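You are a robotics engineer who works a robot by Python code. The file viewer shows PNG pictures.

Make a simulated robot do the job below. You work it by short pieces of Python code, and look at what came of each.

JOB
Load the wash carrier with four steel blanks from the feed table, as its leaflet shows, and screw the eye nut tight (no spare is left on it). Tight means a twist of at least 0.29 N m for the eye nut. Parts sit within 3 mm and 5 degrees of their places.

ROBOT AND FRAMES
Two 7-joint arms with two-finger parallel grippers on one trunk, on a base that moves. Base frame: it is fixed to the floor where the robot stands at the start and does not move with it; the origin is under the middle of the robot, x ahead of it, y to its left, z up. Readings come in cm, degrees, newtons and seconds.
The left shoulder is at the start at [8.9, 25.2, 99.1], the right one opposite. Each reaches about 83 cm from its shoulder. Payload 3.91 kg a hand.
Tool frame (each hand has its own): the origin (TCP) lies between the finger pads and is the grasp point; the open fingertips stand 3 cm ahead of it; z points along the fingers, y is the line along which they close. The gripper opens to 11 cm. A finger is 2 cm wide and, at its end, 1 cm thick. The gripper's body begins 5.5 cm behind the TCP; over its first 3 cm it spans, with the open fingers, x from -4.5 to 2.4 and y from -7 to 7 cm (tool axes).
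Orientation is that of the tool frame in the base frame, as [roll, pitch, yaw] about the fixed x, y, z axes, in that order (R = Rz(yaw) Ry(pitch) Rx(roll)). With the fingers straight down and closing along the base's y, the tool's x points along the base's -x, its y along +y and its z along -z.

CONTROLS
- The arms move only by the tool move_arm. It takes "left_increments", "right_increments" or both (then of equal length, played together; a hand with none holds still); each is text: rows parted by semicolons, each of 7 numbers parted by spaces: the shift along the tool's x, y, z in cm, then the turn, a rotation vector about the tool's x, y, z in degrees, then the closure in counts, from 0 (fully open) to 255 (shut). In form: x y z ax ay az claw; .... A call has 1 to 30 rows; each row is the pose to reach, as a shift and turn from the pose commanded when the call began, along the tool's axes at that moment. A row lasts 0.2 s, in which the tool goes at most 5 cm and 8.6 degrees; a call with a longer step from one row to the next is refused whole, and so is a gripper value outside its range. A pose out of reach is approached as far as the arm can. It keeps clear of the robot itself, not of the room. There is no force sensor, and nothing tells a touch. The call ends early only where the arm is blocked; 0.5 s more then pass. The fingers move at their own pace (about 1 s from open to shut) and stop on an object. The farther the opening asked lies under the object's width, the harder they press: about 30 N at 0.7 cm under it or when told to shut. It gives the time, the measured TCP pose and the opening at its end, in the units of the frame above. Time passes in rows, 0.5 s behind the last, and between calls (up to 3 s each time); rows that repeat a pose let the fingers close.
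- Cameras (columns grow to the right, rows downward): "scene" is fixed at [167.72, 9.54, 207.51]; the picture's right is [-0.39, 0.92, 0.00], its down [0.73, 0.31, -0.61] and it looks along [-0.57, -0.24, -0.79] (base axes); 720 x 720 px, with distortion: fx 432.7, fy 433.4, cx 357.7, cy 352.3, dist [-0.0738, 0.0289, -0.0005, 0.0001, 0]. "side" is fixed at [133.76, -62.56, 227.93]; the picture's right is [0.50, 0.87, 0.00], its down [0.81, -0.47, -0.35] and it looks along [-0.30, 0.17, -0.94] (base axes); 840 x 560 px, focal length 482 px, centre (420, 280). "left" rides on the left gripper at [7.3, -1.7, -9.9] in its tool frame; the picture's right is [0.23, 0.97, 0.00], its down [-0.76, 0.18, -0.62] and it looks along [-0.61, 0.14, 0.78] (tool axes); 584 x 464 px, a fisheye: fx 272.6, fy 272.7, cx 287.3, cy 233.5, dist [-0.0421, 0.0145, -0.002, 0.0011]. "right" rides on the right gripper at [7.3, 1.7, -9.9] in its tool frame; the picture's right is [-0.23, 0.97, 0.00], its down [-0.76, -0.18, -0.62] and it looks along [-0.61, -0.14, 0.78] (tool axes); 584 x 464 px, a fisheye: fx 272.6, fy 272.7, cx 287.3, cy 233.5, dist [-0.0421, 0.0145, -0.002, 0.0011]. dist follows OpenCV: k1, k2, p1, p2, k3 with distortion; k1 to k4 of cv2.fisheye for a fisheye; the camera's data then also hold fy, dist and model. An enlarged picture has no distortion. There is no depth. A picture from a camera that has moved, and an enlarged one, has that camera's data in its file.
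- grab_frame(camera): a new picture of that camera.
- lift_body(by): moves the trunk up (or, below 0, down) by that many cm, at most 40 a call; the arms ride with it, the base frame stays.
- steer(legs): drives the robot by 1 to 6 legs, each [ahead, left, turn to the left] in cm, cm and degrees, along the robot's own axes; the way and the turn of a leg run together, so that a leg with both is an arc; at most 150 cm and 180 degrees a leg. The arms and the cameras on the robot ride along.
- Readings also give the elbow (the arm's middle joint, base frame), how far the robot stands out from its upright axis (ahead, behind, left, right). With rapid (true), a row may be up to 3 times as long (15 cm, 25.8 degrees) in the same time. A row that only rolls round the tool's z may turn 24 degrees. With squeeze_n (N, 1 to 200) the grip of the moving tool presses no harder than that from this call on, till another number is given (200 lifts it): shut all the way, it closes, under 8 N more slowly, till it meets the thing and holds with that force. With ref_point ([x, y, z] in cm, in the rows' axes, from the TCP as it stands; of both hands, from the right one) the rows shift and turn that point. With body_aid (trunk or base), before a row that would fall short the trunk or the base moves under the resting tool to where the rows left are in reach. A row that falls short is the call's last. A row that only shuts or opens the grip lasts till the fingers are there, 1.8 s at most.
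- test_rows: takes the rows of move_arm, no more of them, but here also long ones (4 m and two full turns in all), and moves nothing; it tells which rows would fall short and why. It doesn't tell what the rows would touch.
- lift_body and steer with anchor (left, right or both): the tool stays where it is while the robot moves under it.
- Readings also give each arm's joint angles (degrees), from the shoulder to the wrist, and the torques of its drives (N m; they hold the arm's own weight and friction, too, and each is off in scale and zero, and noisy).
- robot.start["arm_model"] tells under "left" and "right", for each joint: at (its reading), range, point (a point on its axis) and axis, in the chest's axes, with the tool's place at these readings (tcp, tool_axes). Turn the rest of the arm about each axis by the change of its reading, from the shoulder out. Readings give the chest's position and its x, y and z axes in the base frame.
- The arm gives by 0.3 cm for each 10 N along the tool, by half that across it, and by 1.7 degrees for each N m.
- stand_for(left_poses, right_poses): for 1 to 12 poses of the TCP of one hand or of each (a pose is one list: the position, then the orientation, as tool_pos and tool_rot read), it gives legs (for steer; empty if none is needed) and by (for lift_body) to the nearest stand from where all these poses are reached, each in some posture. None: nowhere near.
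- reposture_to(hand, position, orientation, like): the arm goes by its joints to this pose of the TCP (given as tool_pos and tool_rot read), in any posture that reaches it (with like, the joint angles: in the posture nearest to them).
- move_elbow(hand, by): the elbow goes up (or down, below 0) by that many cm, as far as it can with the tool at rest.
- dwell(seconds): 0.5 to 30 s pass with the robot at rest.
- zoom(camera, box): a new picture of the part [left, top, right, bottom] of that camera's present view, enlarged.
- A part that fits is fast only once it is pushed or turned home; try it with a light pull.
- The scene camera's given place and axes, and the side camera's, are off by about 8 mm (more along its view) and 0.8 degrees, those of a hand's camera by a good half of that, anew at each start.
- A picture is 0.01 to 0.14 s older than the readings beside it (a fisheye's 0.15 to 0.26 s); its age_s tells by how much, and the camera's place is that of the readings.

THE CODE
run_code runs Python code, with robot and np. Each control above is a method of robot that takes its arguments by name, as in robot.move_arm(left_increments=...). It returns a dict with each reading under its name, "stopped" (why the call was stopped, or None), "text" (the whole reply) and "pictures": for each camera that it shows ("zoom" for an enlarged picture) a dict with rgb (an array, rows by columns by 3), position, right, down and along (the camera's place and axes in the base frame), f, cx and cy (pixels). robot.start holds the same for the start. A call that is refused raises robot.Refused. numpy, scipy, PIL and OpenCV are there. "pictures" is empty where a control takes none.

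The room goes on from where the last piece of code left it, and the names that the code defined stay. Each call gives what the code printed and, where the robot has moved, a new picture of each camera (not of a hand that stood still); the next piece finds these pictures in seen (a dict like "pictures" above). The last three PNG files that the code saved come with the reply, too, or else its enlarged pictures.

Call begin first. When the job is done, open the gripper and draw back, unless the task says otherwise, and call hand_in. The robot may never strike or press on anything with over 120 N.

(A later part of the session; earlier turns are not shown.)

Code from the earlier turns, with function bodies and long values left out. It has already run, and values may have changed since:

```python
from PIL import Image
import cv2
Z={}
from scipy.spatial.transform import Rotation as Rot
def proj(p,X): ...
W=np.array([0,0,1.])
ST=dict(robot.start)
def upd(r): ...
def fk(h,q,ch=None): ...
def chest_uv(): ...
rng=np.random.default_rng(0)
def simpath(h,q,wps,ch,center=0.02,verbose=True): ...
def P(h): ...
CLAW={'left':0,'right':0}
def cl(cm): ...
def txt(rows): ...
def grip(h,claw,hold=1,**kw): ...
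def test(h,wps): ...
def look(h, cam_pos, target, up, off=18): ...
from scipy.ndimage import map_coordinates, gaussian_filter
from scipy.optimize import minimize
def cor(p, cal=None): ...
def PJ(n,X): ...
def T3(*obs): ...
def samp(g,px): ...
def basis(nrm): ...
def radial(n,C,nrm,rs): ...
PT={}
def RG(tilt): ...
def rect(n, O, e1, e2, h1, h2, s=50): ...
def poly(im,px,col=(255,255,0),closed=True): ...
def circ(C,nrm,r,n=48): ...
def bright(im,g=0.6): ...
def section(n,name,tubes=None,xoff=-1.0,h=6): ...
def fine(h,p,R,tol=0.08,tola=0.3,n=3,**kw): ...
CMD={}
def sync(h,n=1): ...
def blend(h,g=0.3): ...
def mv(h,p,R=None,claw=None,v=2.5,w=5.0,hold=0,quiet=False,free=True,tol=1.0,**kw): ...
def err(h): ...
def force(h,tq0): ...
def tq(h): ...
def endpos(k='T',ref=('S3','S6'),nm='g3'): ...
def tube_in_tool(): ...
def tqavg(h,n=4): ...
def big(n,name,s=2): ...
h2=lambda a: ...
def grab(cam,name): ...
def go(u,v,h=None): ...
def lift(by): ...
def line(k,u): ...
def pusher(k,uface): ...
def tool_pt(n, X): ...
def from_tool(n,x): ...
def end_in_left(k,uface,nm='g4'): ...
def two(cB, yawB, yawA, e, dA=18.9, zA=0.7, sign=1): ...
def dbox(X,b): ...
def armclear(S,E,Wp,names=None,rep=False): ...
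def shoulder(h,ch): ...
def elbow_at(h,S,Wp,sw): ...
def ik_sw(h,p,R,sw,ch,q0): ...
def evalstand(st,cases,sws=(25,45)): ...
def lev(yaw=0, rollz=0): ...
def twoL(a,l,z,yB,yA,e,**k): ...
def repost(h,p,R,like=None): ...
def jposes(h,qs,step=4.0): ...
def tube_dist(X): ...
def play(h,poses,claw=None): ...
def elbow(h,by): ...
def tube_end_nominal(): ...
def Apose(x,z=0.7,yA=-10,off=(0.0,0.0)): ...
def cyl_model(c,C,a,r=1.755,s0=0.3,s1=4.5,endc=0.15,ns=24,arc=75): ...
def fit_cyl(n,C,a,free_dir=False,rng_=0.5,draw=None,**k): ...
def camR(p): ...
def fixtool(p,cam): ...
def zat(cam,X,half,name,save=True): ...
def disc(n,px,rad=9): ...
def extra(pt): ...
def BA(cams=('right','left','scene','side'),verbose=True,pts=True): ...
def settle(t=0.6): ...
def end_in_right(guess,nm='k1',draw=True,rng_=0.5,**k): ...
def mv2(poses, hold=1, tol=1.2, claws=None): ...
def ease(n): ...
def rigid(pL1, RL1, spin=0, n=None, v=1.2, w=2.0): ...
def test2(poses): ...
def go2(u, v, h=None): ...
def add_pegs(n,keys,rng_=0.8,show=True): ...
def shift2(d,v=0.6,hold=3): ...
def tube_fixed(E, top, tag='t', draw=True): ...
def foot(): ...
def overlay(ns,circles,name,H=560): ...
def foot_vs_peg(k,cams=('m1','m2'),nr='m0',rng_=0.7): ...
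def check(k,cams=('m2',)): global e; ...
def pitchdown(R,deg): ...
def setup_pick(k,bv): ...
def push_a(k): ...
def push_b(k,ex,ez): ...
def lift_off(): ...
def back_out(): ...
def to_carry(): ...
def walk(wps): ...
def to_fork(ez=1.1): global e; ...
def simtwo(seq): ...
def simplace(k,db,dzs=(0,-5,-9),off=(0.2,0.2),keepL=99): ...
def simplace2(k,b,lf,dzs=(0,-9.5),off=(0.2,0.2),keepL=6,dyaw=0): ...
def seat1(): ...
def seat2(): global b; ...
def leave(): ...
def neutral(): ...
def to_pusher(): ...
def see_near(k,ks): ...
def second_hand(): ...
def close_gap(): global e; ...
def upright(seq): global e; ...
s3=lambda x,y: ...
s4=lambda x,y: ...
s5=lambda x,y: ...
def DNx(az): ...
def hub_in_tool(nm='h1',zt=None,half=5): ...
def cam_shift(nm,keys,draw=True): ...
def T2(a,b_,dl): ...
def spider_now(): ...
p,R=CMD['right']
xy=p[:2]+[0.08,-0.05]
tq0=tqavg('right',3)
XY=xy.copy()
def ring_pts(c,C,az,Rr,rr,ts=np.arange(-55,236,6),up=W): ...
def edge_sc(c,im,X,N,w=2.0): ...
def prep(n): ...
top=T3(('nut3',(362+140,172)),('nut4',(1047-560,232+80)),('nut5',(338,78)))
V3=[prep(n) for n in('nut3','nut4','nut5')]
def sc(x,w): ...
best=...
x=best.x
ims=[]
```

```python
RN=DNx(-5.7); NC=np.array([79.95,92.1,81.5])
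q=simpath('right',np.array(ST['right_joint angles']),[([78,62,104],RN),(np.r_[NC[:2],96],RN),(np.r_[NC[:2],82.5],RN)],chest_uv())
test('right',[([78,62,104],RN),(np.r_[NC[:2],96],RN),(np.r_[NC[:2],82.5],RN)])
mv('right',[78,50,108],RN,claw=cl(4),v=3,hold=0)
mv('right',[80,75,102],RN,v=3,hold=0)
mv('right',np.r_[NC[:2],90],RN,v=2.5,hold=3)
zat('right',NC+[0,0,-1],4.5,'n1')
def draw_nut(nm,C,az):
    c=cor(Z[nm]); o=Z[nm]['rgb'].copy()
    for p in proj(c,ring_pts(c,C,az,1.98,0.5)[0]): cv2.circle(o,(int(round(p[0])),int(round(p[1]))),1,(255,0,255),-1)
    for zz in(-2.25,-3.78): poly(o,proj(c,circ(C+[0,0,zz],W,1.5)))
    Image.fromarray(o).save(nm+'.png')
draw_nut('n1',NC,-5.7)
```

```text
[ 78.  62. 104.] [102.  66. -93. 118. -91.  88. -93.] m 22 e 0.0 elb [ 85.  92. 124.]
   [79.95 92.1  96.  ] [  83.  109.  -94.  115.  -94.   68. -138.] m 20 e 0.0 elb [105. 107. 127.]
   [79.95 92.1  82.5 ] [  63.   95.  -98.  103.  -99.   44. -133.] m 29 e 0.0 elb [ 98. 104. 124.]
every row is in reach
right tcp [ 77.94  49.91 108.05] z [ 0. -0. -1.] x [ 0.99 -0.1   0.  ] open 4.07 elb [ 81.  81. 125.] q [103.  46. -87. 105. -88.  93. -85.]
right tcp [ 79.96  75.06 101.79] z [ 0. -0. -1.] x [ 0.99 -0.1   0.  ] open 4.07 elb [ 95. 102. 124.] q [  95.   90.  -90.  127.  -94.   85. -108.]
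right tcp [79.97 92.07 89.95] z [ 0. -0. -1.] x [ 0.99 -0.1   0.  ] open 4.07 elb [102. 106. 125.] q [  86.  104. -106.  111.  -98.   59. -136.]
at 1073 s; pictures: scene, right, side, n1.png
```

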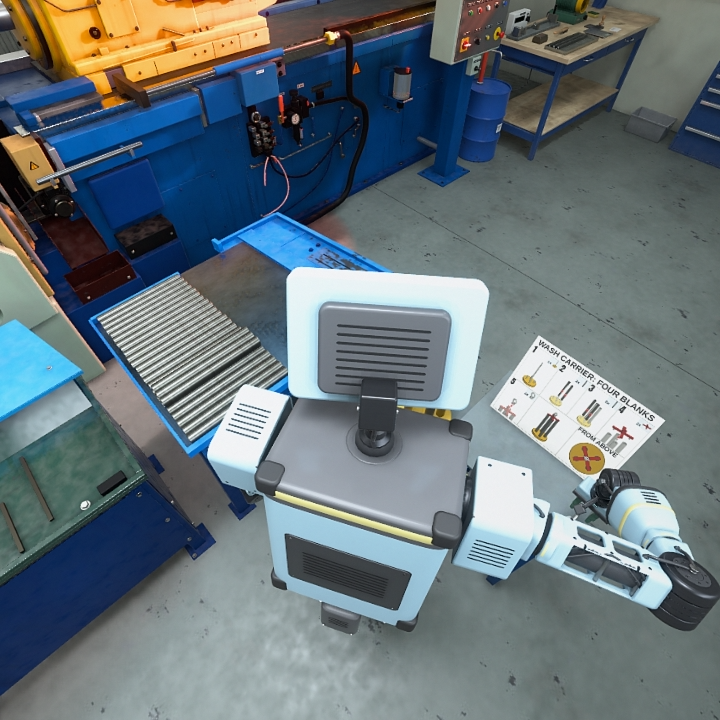

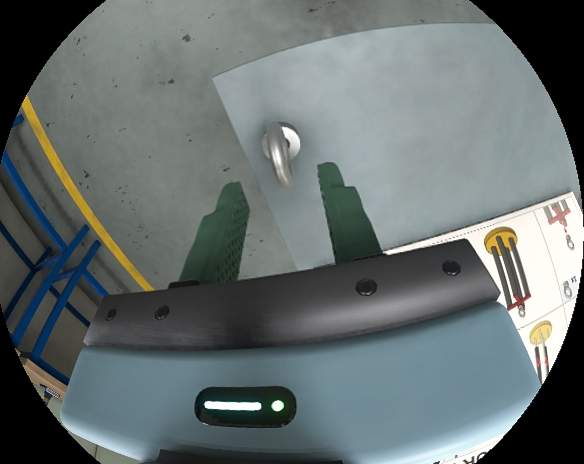

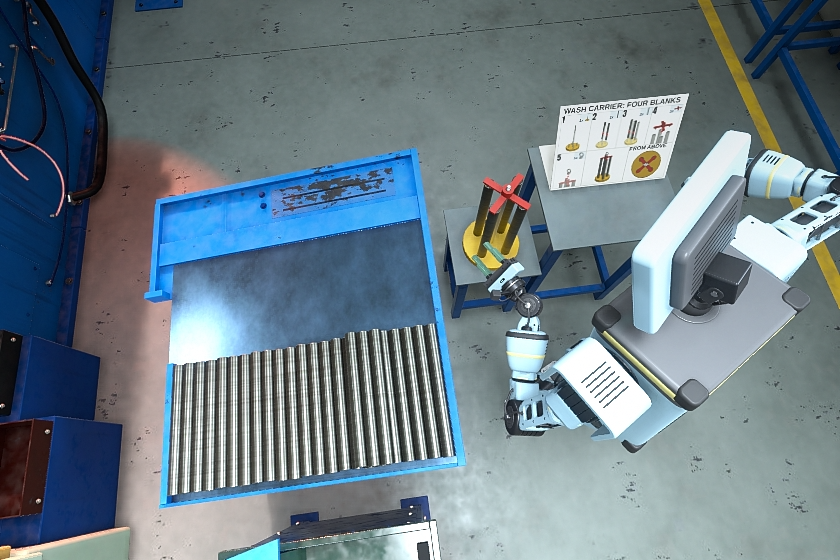

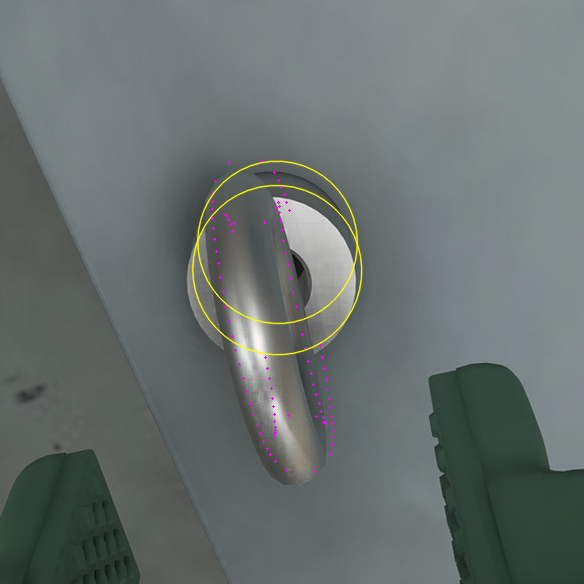

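```python
def fit_nut(nm,C,az,rng_=0.4,fz=False,draw=True):
    c,im=prep(nm); t=np.radians(np.arange(0,360,8)); E=np.c_[np.cos(t),np.sin(t),0*t]
    def par(x): return C+np.array([x[0],x[1],x[3] if fz else 0]),az+x[2]*20
    def sc(x,w):
        Cc,a=par(x); X,N=ring_pts(c,Cc,a,1.98,0.5)
        return -edge_sc(c,im,X,N,w)-0.7*edge_sc(c,im,Cc+[0,0,-2.25]+1.5*E,E,w)
    nd=4 if fz else 3
    cands=sorted([np.r_[rng.uniform(-rng_,rng_,2),rng.uniform(-0.3,0.3),np.zeros(nd-3)] for i in range(500)],key=lambda x:sc(x,5))[:5]; best=None
    for x in cands:
        for w in(4,2): r=minimize(sc,x,args=(w,),method='Nelder-Mead',options={'xatol':0.003,'fatol':1e-4,'initial_simplex':x+np.r_[np.zeros((1,nd)),0.05*np.eye(nd)]}); x=r.x
        if best is None or r.fun<best.fun: best=r
    Cc,a=par(best.x)
    if draw: draw_nut(nm,Cc,a)
    print(nm,'nut',Cc,'az %.1f'%a,'score %.2f'%-best.fun, tool_pt(nm,Cc) if 'tool' in Z[nm] else ''); return Cc,a
C1,a1=fit_nut('n1',NC,-5.7,fz=True)
C1,a1=fit_nut('n1',NC,-5.7)
t=tool_pt('n1',C1); p,R=CMD['right']; d=R@np.array([t[0],t[1],0]); RN=DNx(a1)
mv('right',np.r_[(p+d)[:2],82.55],RN,v=1,hold=3)
zat('right',NC+[0,0,-1],4.5,'n2'); C2,a2=fit_nut('n2',C1,a1)
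```

```text
n1 nut [79.78 92.29 81.47] az -5.4 score 2.43 [-0.22 -0.26  8.39]
n1 nut [79.79 92.28 81.5 ] az -5.4 score 2.43 [-0.21 -0.26  8.36]
right tcp [79.69 92.4  82.44] z [ 0. -0. -1.] x [ 1.   -0.09  0.  ] open 4.07 elb [ 98. 104. 124.] q [  80.   96. -113.  102.  -99.   46. -135.]
n2 nut [79.87 92.36 81.5 ] az -5.5 score 2.61 [ 0.1  -0.05  0.86]
at 1076 s; pictures: scene, right, side, n1.png, n2.png
```

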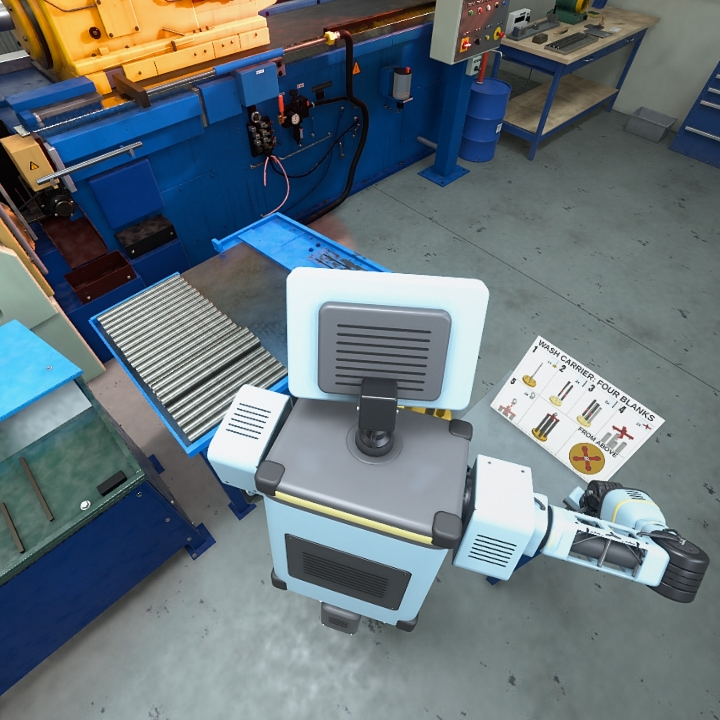

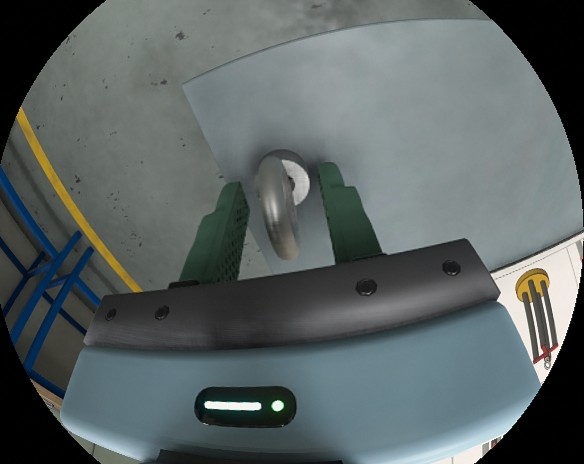

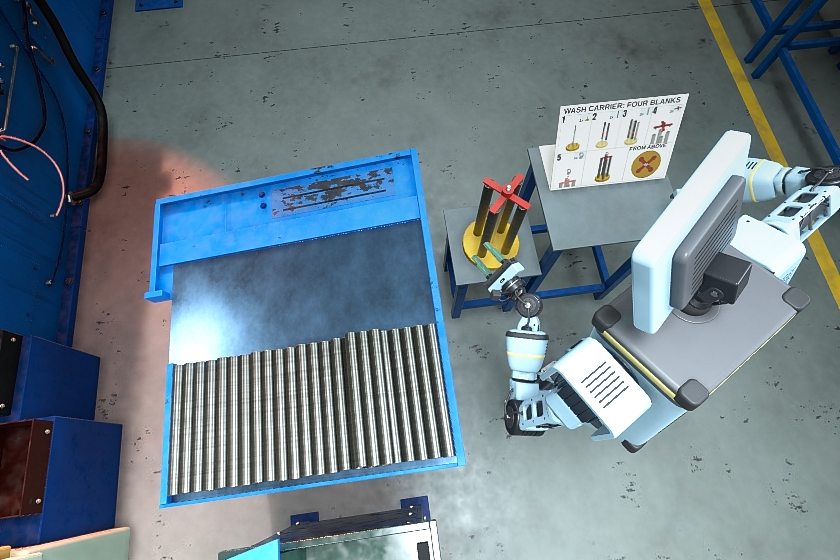

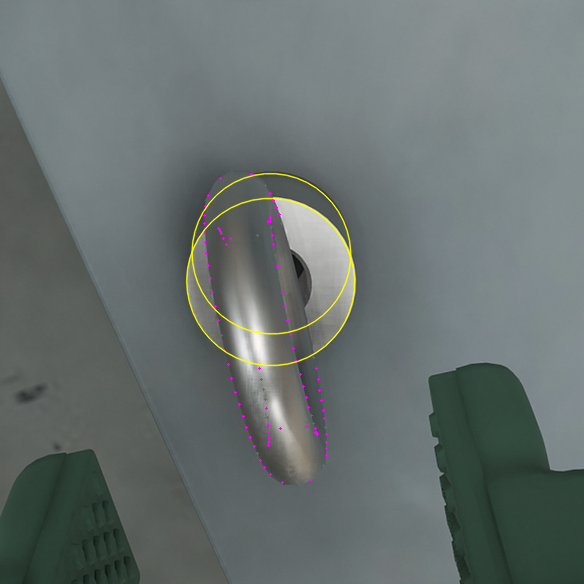

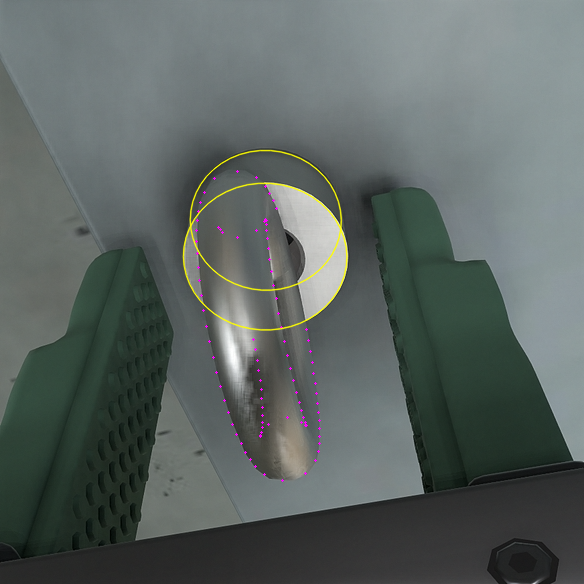

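```python
C3,a3=fit_nut('n2',C2,a2,rng_=0.15,fz=True,draw=False)
p,R=CMD['right']; mv('right',p+R@[0.07,-0.03,-0.15],R,v=0.2,hold=2,free=False)
grip('right',cl(2.2),hold=2); grip('right',cl(1.3),hold=2); grip('right',255,hold=3)
p,R=CMD['right']; mv('right',p+[0,0,3],R,v=0.6,hold=3,free=False)
p,R=P('right'); zat('right',p+[0,0,-2],4.5,'n2'); C3,a3=fit_nut('n2',from_tool('n2',[0,0,1.0]),a2,rng_=0.2,fz=True)
NT=tool_pt('n2',C3)
```

```text
n2 nut [79.87 92.37 81.49] az -5.5 score 2.61 [ 0.09 -0.05  0.87]
right tcp [79.8  92.44 82.62] z [ 0. -0. -1.] x [ 1.   -0.09  0.  ] open 4.07 elb [ 98. 104. 123.] q [  80.   96. -113.  102.  -99.   46. -135.]
right opening 2.16
right opening 1.24
right opening 0.97
right tcp [79.79 92.36 85.56] z [ 0. -0. -1.] x [ 1.   -0.09  0.  ] open 0.97 elb [100. 105. 124.] q [  85.  100. -112.  106.  -99.   52. -136.]
n2 nut [80.04 92.49 84.52] az -12.1 score 1.64 [ 0.18 -0.25  1.02]
at 1081 s; pictures: scene, right, side, n2.png
```

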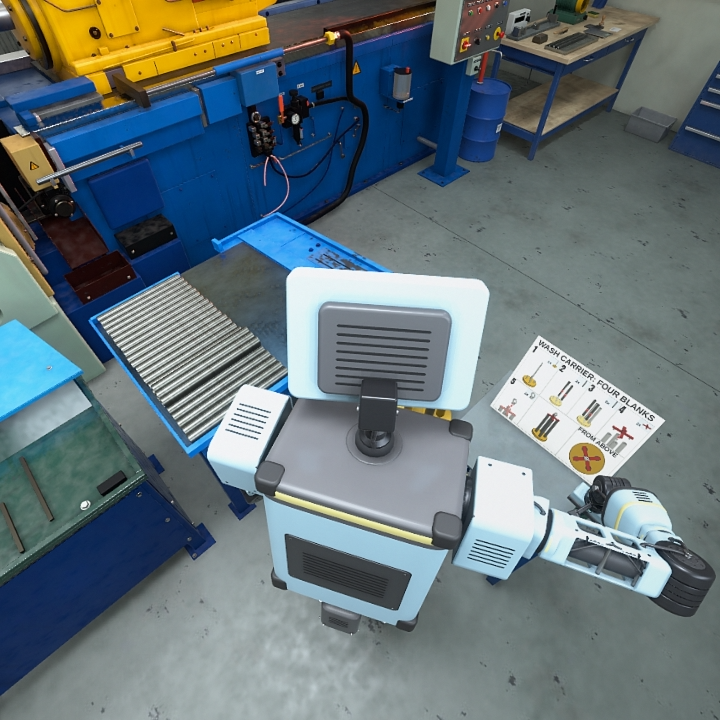

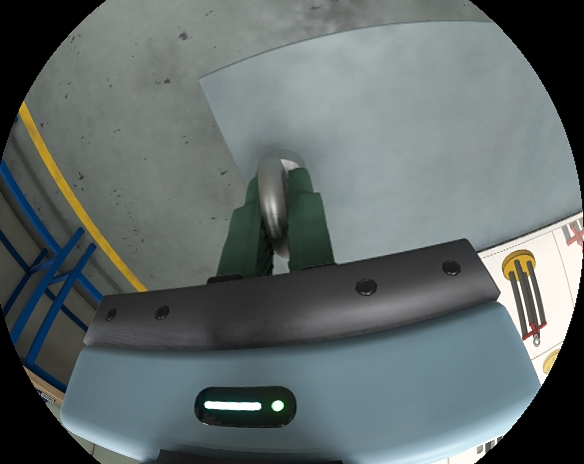

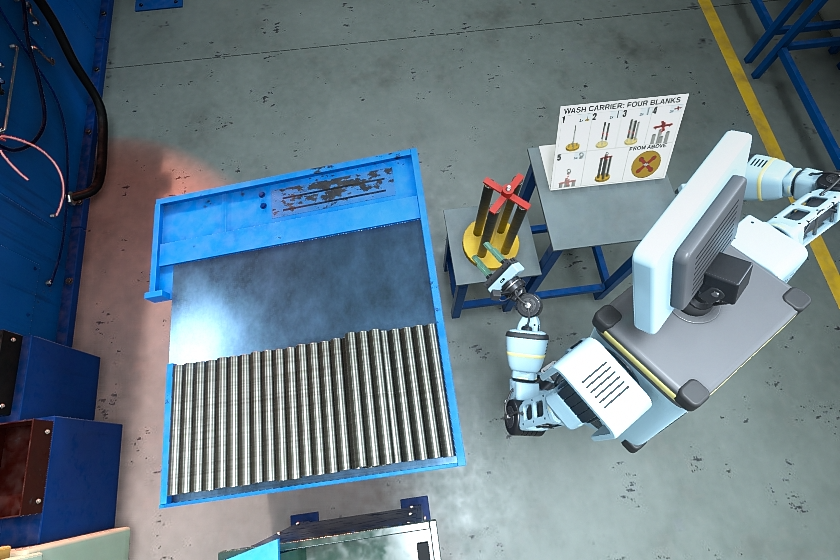

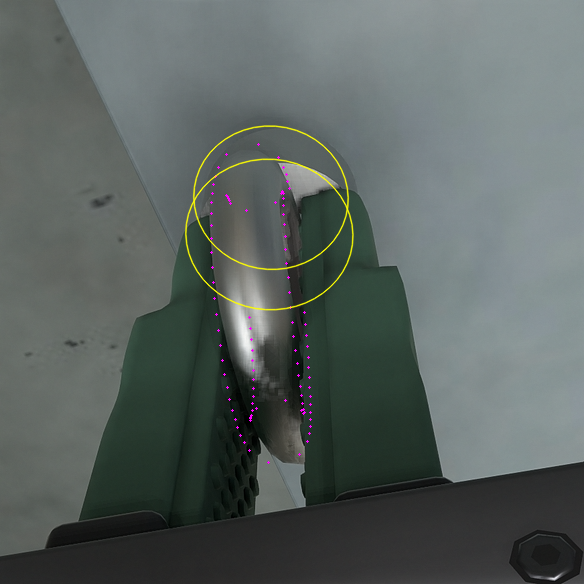

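```python
mv('right',[80,88,98],RN,v=2.5,hold=0)
mv('right',[79,65,106],RN,v=3,hold=0)
mv('right',np.r_[XY,107],DNx(0),v=2.5,hold=2,free=False)
cp=np.array([97,15,98.5]); tg=PT['post']+[0,0,0.3]; d=tg-cp
pL,RL=look('left',cp,tg,np.cross(W,d),off=12); print(pL,RL[:,2],RL[:,0])
q=simpath('left',np.array(ST['left_joint angles']),[(pL,RL)],chest_uv()); pts=fk('left',q,chest_uv())[2]; print(armclear(pts[1],pts[3],pts[5],rep=True),pts[5])
test('left',[(pL,RL)])
```

```text
right tcp [79.9  88.04 97.88] z [ 0. -0. -1.] x [ 1.   -0.09  0.  ] open 0.97 elb [104. 106. 125.] q [  91.  107.  -95.  120.  -95.   75. -131.]
right tcp [ 79.06  64.94 106.08] z [ 0. -0. -1.] x [ 1.   -0.09  0.  ] open 0.97 elb [ 87.  95. 124.] q [ 99.  72. -86. 122. -90.  92. -95.]
right tcp [ 72.35  31.61 106.92] z [-0.  0. -1.] x [1. 0. 0.] open 0.97 elb [ 84.  60. 125.] q [ 102.   10.  -87.   54.  -92.   93. -106.]
[ 90.62  25.49 100.19] [-0.93  0.38 -0.  ] [-0.38 -0.93  0.  ]
   [ 90.62  25.49 100.19] [ 38.  40. -54. 112.   7.  -4. -53.] m 22 e 0.0 elb [137.   7. 101.]
{'t2': np.float64(35.46493807935302), 'leaf': np.float64(44.90556750522929), 'feed': np.float64(-0.8630949114491644), 'feedlow': np.float64(12.168100024534347), 'stand': np.float64(41.87553914927785)} [108.23  18.35 100.23]
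every row is in reach
at 1088 s; pictures: scene, right, side
```

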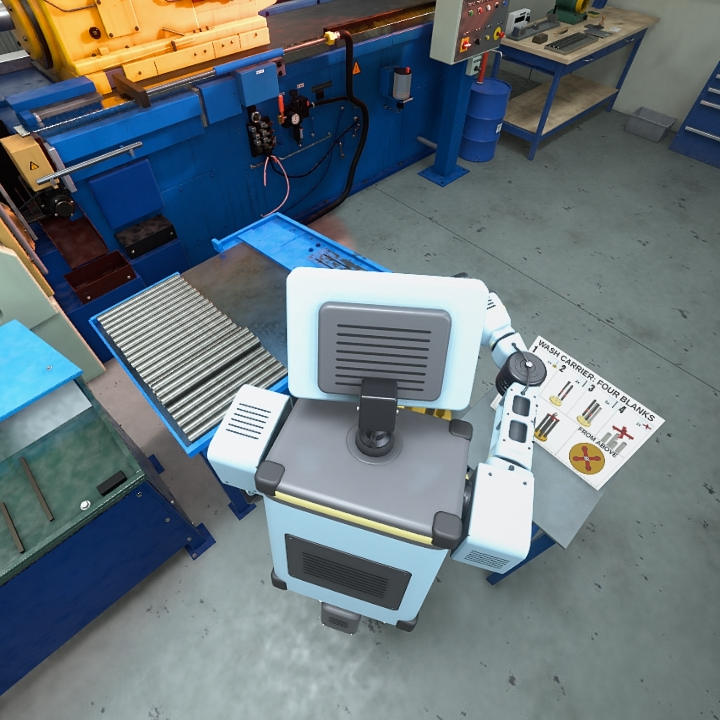

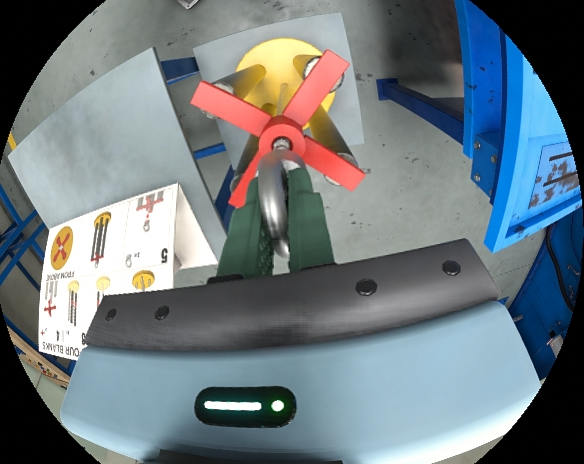

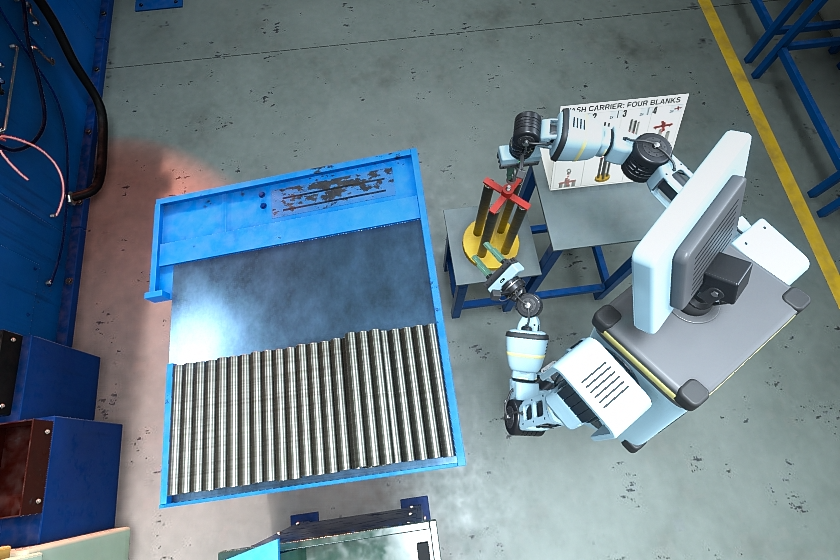

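```python
cp=np.array([100,17,98.3]); d=tg-cp
pL,RL=look('left',cp,tg,np.cross(W,d),off=36); print(pL,RL[:,2],RL[:,0])
q=simpath('left',np.array(ST['left_joint angles']),[(pL,RL)],chest_uv()); pts=fk('left',q,chest_uv())[2]; cc=armclear(pts[1],pts[3],pts[5],rep=True); print(cc,pts[5])
if min(cc.values())>3:
    mv('left',pL,RL,claw=0,v=1.5,w=3,hold=3)
    zat('left',tg+[0,0,1.5],5,'o1')
```

```text
[ 89.23  22.88 100.07] [-0.99 -0.14  0.  ] [ 0.14 -0.99 -0.  ]
   [ 89.23  22.88 100.07] [ 19.  18. -36. 115. -29. -28. -44.] m 25 e 0.0 elb [138.  20.  93.]
{'t2': np.float64(30.572944775722654), 'leaf': np.float64(40.57938470852587), 'feed': np.float64(7.265846454593888), 'feedlow': np.float64(17.79306363099378), 'stand': np.float64(41.59347541956367)} [108.05  25.53 100.  ]
left tcp [ 89.33  23.04 100.03] z [-0.99 -0.14  0.  ] x [ 0.14 -0.99 -0.01] open 11.0 elb [138.  22.  92.] q [ 18.  16. -34. 114. -26. -26. -49.]
at 1092 s; pictures: scene, left, side, o1.png
```

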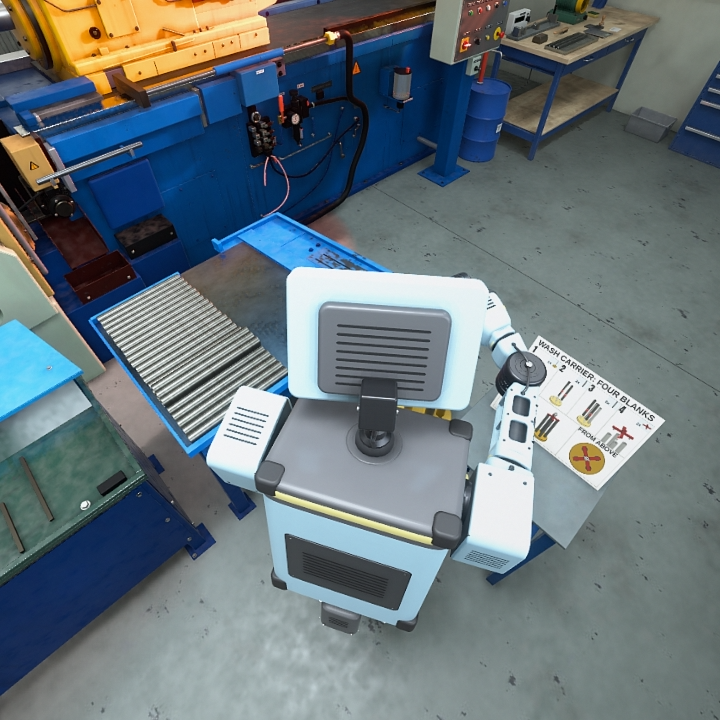

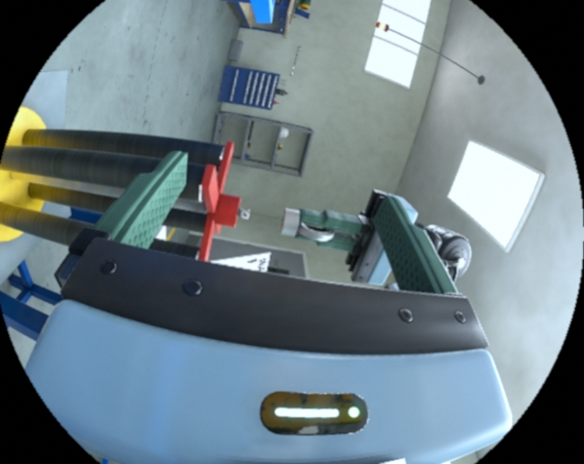

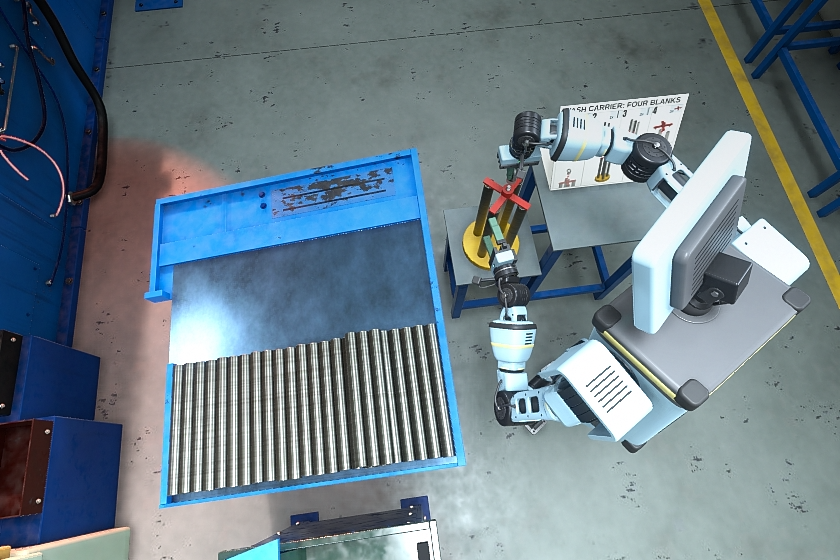

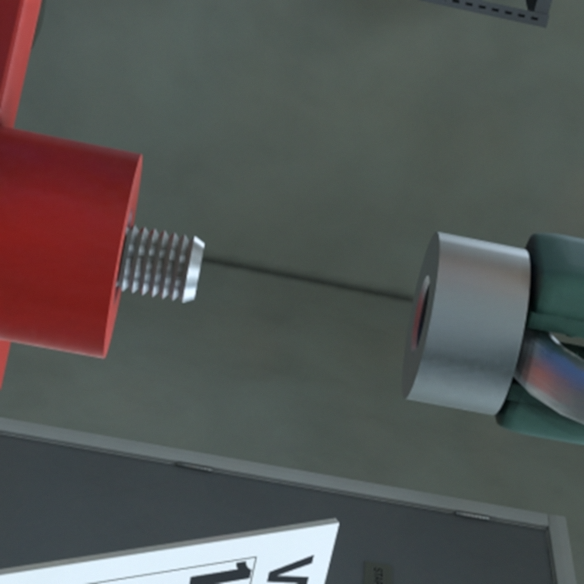

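```python
def flat(nm,z0=95.5,z1=101.5,hw=3,s=80):
    c=cor(Z[nm]); d=PT['post']-c['position']; d[2]=0; d/=np.linalg.norm(d); r=np.cross(d,W)
    xs=np.arange(-hw,hw,1/s); zs=np.arange(z1,z0,-1/s); Xg,Zg=np.meshgrid(xs,zs)
    X=np.r_[PT['post'][:2],0]+Xg.reshape(-1,1)*r+Zg.reshape(-1,1)*W
    p=proj(c,X).astype(np.float32).reshape(len(zs),len(xs),2)
    return cv2.remap(Z[nm]['rgb'],p[...,0],p[...,1],cv2.INTER_CUBIC),xs,zs,r
def edges(im,xs,zs,za,zb,rad,rng_=0.5):
    g=gaussian_filter(im.astype(float),(1,1.2,0))[(zs>za)&(zs<zb)].mean(0); dg=np.linalg.norm(np.gradient(g,axis=0),axis=1)
    best=max((np.sqrt(np.interp(c-rr,xs,dg))+np.sqrt(np.interp(c+rr,xs,dg)),c,rr) for c in np.arange(-rng_,rng_,0.005) for rr in np.arange(rad-0.06,rad+0.061,0.01))
    return best[1],best[2]
def watch(nm='o1'):
    zat('left',PT['post']+[0,0,0.3],4.5,nm,save=False); return flat(nm)
def label(im,zs,txt_=''):
    o=im.copy()
    for z in np.arange(np.ceil(zs[-1]),zs[0],1.0):
        y=int(np.argmin(abs(zs-z))); cv2.line(o,(0,y),(18,y),(255,255,0),1); cv2.putText(o,'%d'%z,(20,y+4),0,0.4,(255,255,0))
    cv2.putText(o,txt_,(60,18),0,0.55,(255,255,0)); return o
mv('right',np.r_[XY,103.5],DNx(0),v=0.8,hold=3,free=False)
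ims=[]
for az in(0,-90,-180):
    if az: mv('right',np.r_[XY,103.5],DNx(az+0.01),w=8,hold=4,free=False)
    im,xs,zs,rdir=watch(); ch_,rh=edges(im,xs,zs,95.7,96.4,1.75); cs_,rs=edges(im,xs,zs,97.1,97.8,0.57); cn,rn=edges(im,xs,zs,98.9,99.8,1.5)
    print(az,'hub %.3f (%.2f) stud %.3f (%.2f) nut %.3f (%.2f)'%(ch_,rh,cs_,rs,cn,rn),'nut-stud %.3f'%(cn-cs_),rdir); ims.append(label(im,zs,str(az)))
    zat('side',PT['post']+[0,0,1],5,'sd%d'%-az,save=False)
Image.fromarray(np.concatenate(ims,1)).save('a1.png')
Image.fromarray(np.concatenate([Z['sd%d'%a]['rgb'][:,140:700] for a in(0,90,180)],1)).save('a2.png')
```

```text
right tcp [ 72.25  31.61 103.36] z [-0.  0. -1.] x [1. 0. 0.] open 0.97 elb [ 84.  60. 123.] q [  99.   10.  -88.   53.  -93.   90. -106.]
0 hub 0.130 (1.78) stud 0.125 (0.55) nut 0.100 (1.50) nut-stud -0.025 [ 0.45  0.89 -0.  ]
right tcp [ 72.26  31.6  103.43] z [ 0.  0. -1.] x [-0. -1. -0.] open 0.97 elb [ 84.  60. 123.] q [ 98.   9. -87.  53. -94.  90. -17.]
-90 hub 0.130 (1.78) stud 0.125 (0.55) nut -0.075 (1.49) nut-stud -0.200 [ 0.45  0.89 -0.  ]
right tcp [ 72.28  31.61 103.44] z [ 0.  0. -1.] x [-1. -0. -0.] open 0.97 elb [ 84.  60. 123.] q [ 99.  10. -87.  53. -94.  90.  73.]
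-180 hub 0.140 (1.78) stud 0.125 (0.54) nut 0.020 (1.48) nut-stud -0.105 [ 0.45  0.89 -0.  ]
at 1101 s; pictures: scene, right, side, a1.png, a2.png
```

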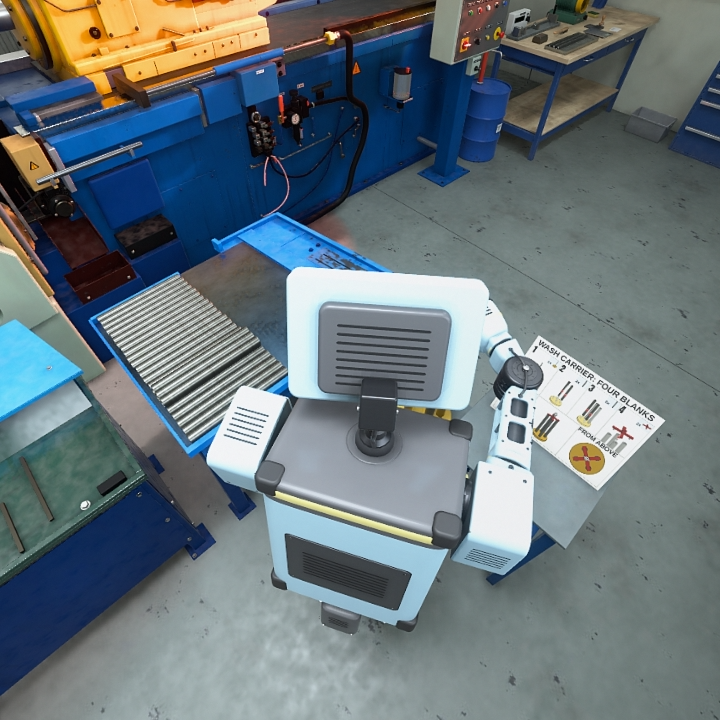

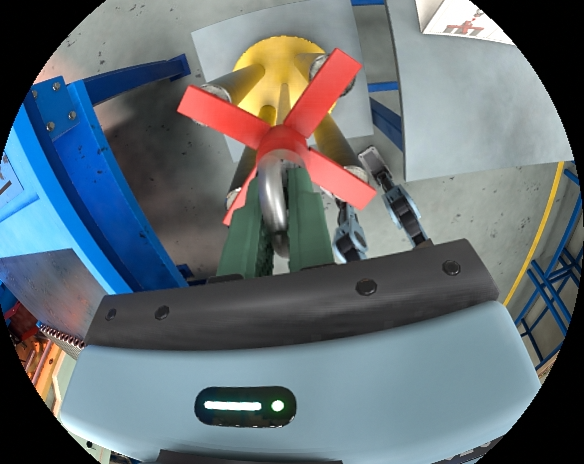

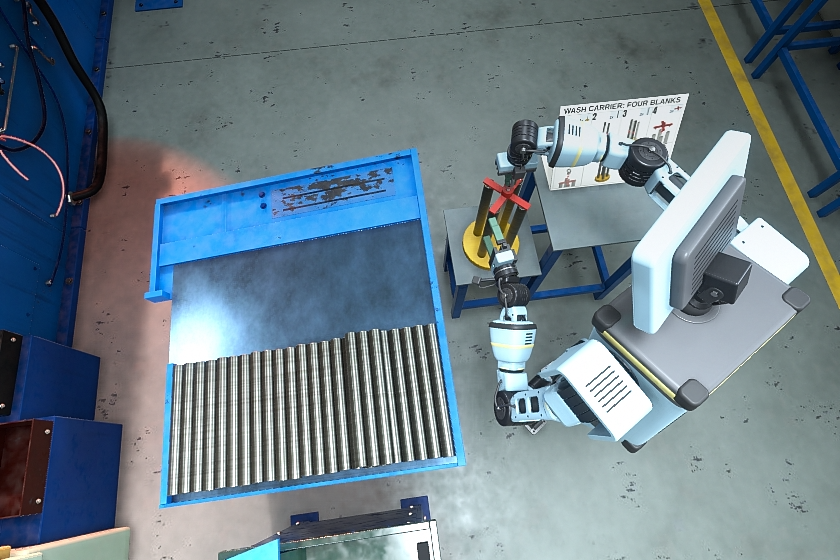

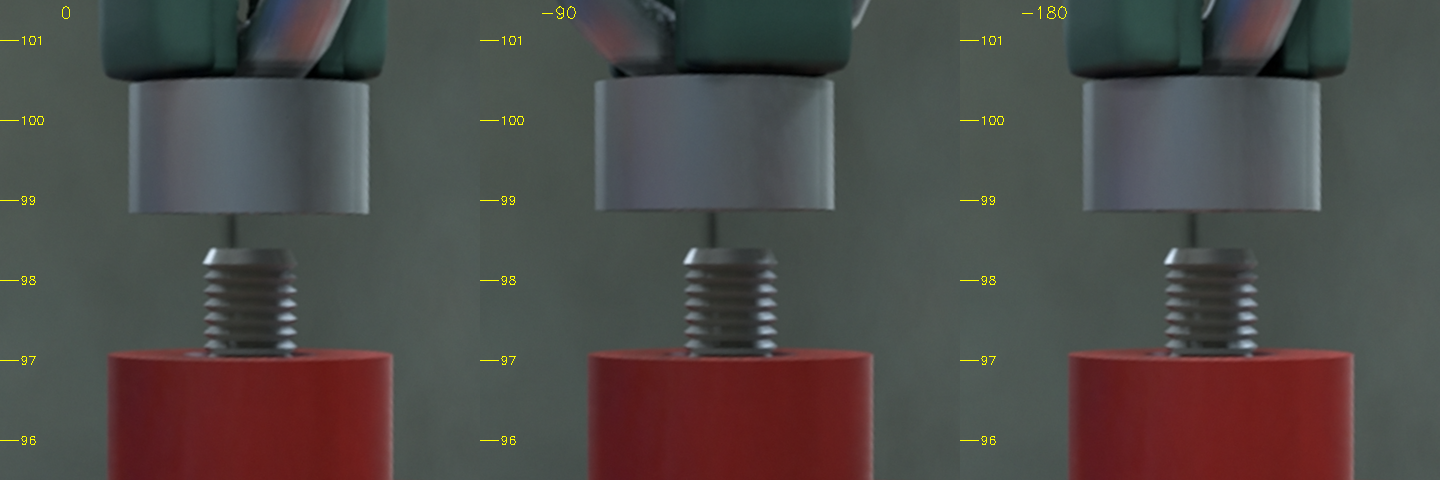

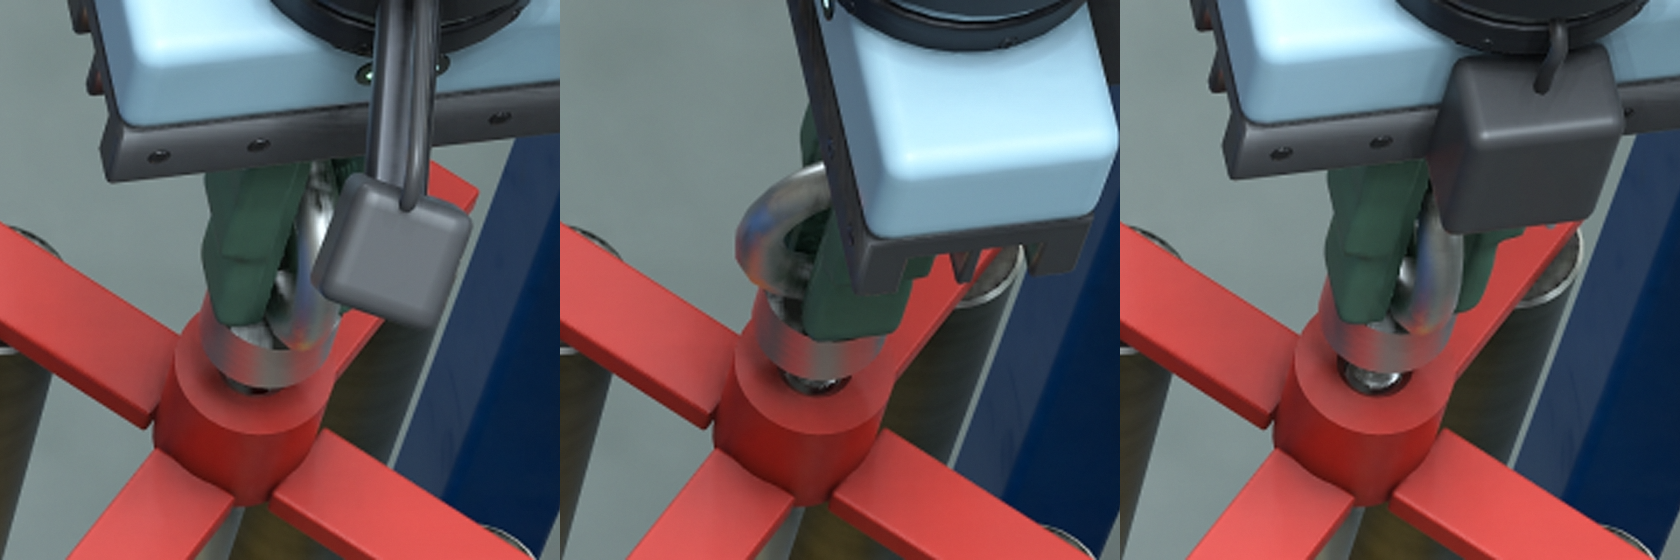

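```python
def arc_fit(nm,C,rad,arc=75,rng_=0.35):
    c,im=prep(nm); d=c['position']-C; a0=np.arctan2(d[1],d[0]); t=a0+np.radians(np.arange(-arc,arc+1,5)); E=np.c_[np.cos(t),np.sin(t),0*t]
    f=lambda x,w:-edge_sc(c,im,C+[x[0],x[1],0]+rad*E,E,w)
    g=np.arange(-rng_,rng_+.001,0.035); x=min(((i,j) for i in g for j in g),key=lambda x:f(x,3))
    r=minimize(f,x,args=(2,),method='Nelder-Mead',options={'xatol':0.002,'fatol':1e-4,'initial_simplex':np.array(x)+np.array([[0,0],[.03,0],[0,.03]])})
    return C+[r.x[0],r.x[1],0]
ims=[]
for a,zb in((0,98.60),(90,98.64),(180,98.63)):
    nm='sd%d'%a; Hh=arc_fit(nm,np.r_[PT['post'][:2],96.82],1.75); Nn=arc_fit(nm,np.r_[PT['post'][:2],zb],1.5)
    o=Z[nm]['rgb'].copy(); poly(o,PJ(nm,circ(Hh,W,1.75))); poly(o,PJ(nm,circ(Nn,W,1.5)),(0,255,255)); ims.append(o[200:520,240:560])
    dd=(Nn-Hh)[:2]; print(a,Hh,Nn,'nut-hub',dd,'along r %.3f'%(dd@rdir[:2]),'along view %.3f'%(dd@[-0.89,0.45]))
Image.fromarray(cv2.resize(np.concatenate(ims,1),None,fx=1.6,fy=1.6)).save('a2.png')
```

```text
0 [72.41 31.67 96.82] [72.54 31.59 98.6 ] nut-hub [ 0.13 -0.08] along r -0.012 along view -0.148
90 [72.41 31.66 96.82] [72.34 31.47 98.64] nut-hub [-0.07 -0.19] along r -0.201 along view -0.020
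180 [72.41 31.66 96.82] [72.18 31.66 98.63] nut-hub [-0.23  0.  ] along r -0.100 along view 0.209
at 1101 s; pictures: a2.png
```

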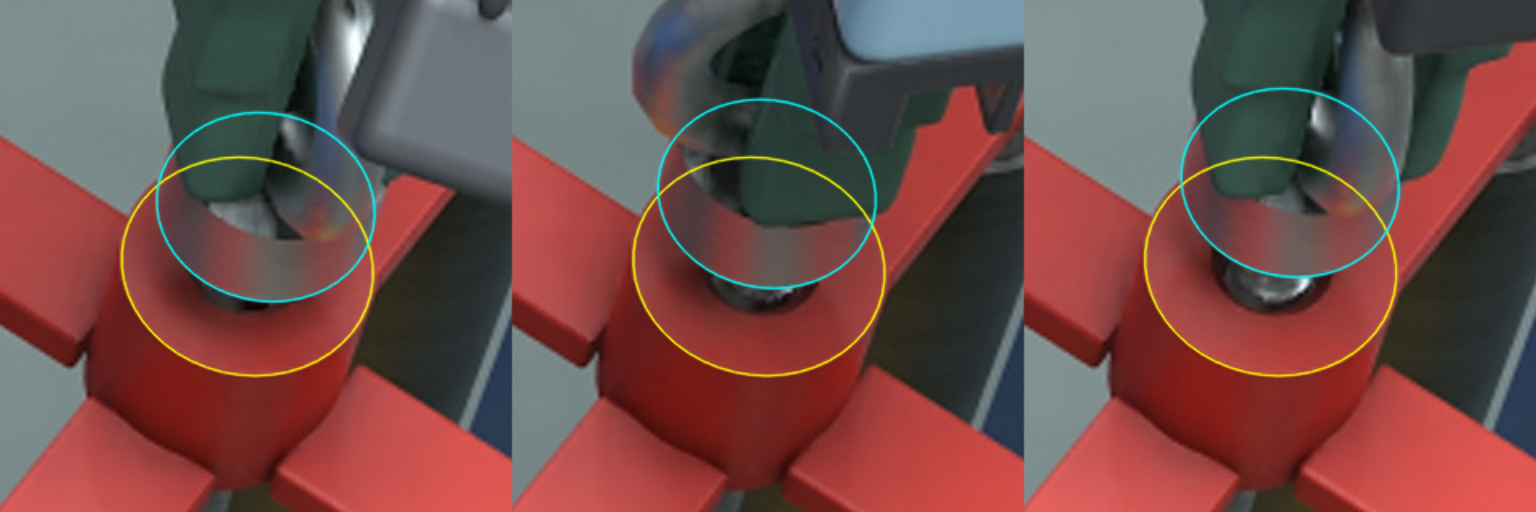

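```python
XY0=XY+[0.05,0.04]; ECC=np.array([0.16,0.03,0]); AZ=-180.0
def npose(az,z,ecc=None):
    R=DNx(az); return np.r_[XY0,z]-R@(ECC if ecc is None else ecc),R
def turn(az1,z1,step=8.0,hold=2,ecc=None):
    global AZ
    p0,R0=CMD['right']; z0=p0[2]; n=int(np.ceil(abs(az1-AZ)/step)); ps=[npose(AZ+(az1-AZ)*i/n,z0+(z1-z0)*i/n,ecc) for i in range(1,n+1)]; azs=[AZ+(az1-AZ)*i/n for i in range(1,n+1)]
    ps+=[ps[-1]]*hold; azs+=[azs[-1]]*hold
    i=0
    while i<len(ps):
        j=i
        while j<len(ps) and j-i<30 and abs(azs[j]-AZ)<=170: j+=1
        seg=ps[i:j]; p0,R0=CMD['right']
        r=upd(robot.move_arm(right_increments=txt([np.r_[R0.T@(p-p0),np.degrees(Rot.from_matrix(R0.T@R).as_rotvec()),CLAW['right']] for p,R in seg])))
        if r.get('stopped'): print('STOPPED',r['text'][:300]); sync('right'); AZ=az_now(AZ); return r
        CMD['right']=seg[-1]; AZ=azs[j-1]; i=j
    return r
def az_now(near):
    x=P('right')[1][:,0]; a=np.degrees(np.arctan2(x[1],x[0])); return a+360*round((near-a)/360)
def gap(nm='o1'):
    im,xs,zs,_=watch(nm); g=gaussian_filter(im.astype(float),(1,1,0)); m=((xs>-1.15)&(xs<-0.65))|((xs>0.9)&(xs<1.35)); col=g[:,m].mean(1)
    return im,xs,zs,col
turn(20,103.5,hold=3)
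im,xs,zs,_=watch(); cs_,rs=edges(im,xs,zs,97.1,97.8,0.57); cn,rn=edges(im,xs,zs,99.0,100,1.5); print('nut-stud',cn-cs_); ims=[label(im,zs,'103.5')]
tq0=tqavg('right',3)
for z in(103.2,103.0,102.8,102.6,102.4):
    mv('right',*npose(AZ,z),v=0.15,hold=2,free=False,quiet=True); er=err('right'); F=force('right',tq0); print(z,er[0],er[1],F)
    if F[2]<-5.5: break
im,xs,zs,_=watch(); ims.append(label(im,zs,str(z)))
Image.fromarray(np.concatenate(ims,1)).save('a1.png')
```

```text
nut-stud 0.025000000000000022
103.2 [-0.12 -0.01 -0.07] [ 0.15  0.16 -0.1 ] [ 0.32  0.02 -0.15]
103.0 [-0.1  -0.11 -0.11] [ 0.15  0.16 -0.1 ] [-0.46  0.57  0.59]
102.8 [-0.08 -0.06  0.09] [ 0.21  0.29 -0.1 ] [ 1.09 -1.45 -1.25]
102.6 [-0.16  0.09 -0.14] [-0.03 -0.22 -0.1 ] [ 0.9  -1.32  0.19]
102.4 [-0.15  0.13  0.01] [ 0.07 -0.19 -0.1 ] [ 2.06 -1.95 -0.18]
at 1113 s; pictures: scene, right, side, a1.png
```

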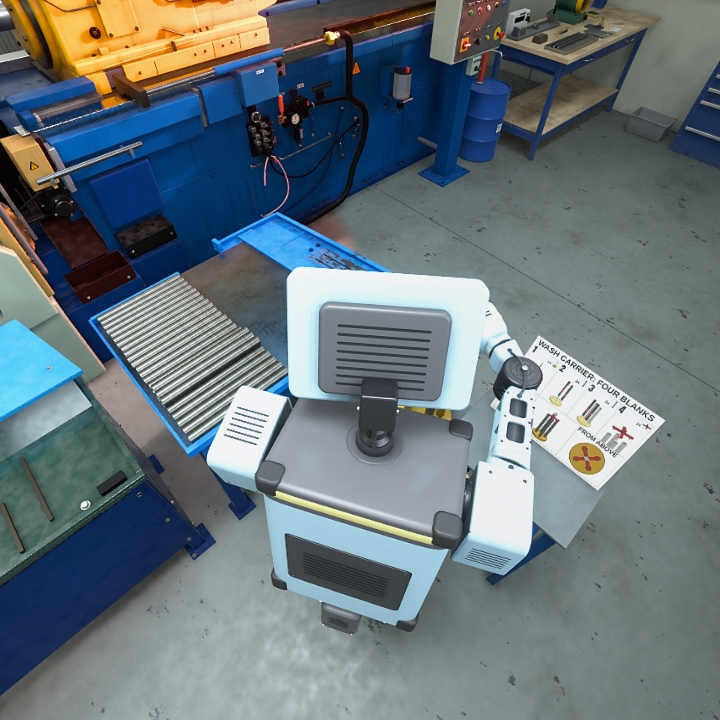

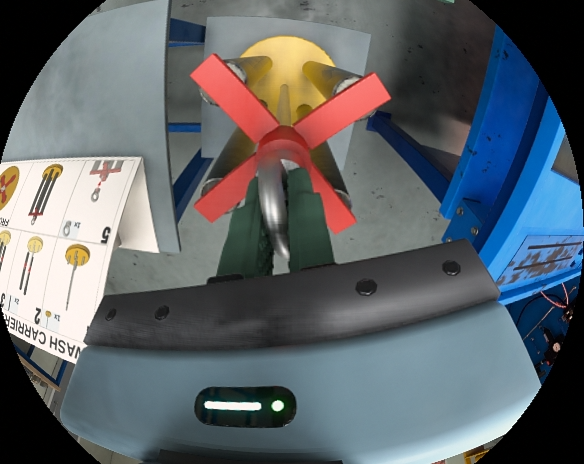

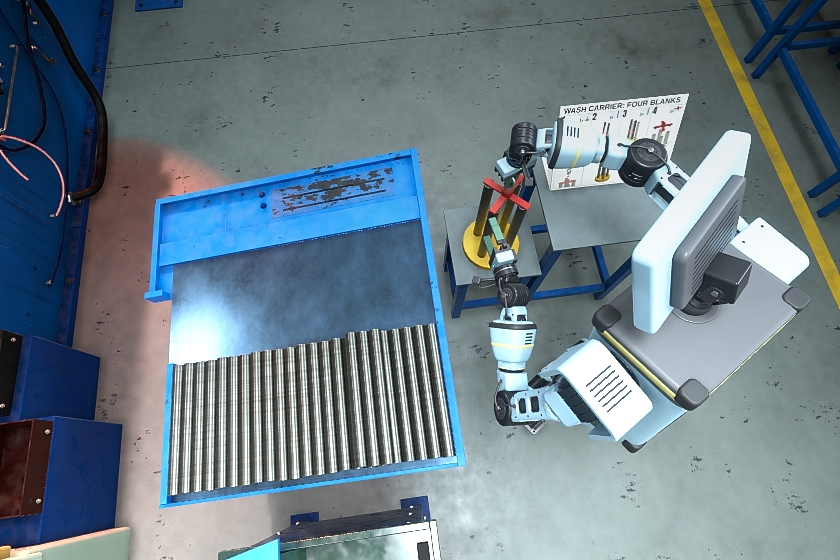

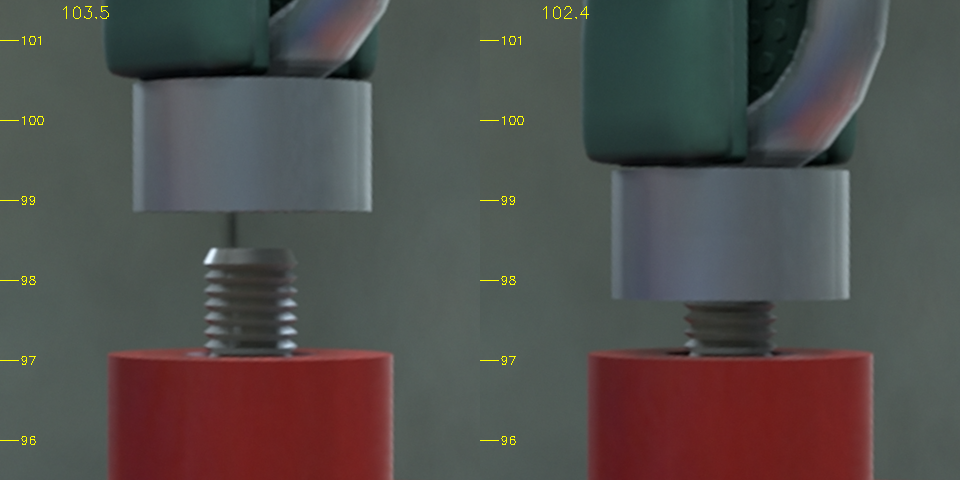

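```python
ims=[]
for z in(102.25,102.1,101.95,101.8,101.65,101.5):
    mv('right',*npose(AZ,z),v=0.15,hold=3,free=False,quiet=True); er=err('right'); F=force('right',tq0); print(z,er[0],er[1],F)
    im,xs,zs,_=watch(); ims.append(label(im,zs,str(z))[150:,:])
    if F[2]<-5.0: break
Image.fromarray(np.concatenate(ims[-4:],1)).save('a1.png')
```

```text
102.25 [-0.15  0.13  0.16] [ 0.03 -0.09 -0.1 ] [ 5.15 -0.75 -2.81]
102.1 [-0.15  0.13  0.31] [ 0.03 -0.09 -0.1 ] [ 3.79 -0.06 -4.54]
101.95 [-0.15  0.13  0.46] [-0.06 -0.13 -0.1 ] [ 3.35 -0.64 -8.61]
at 1116 s; pictures: scene, side, a1.png
```

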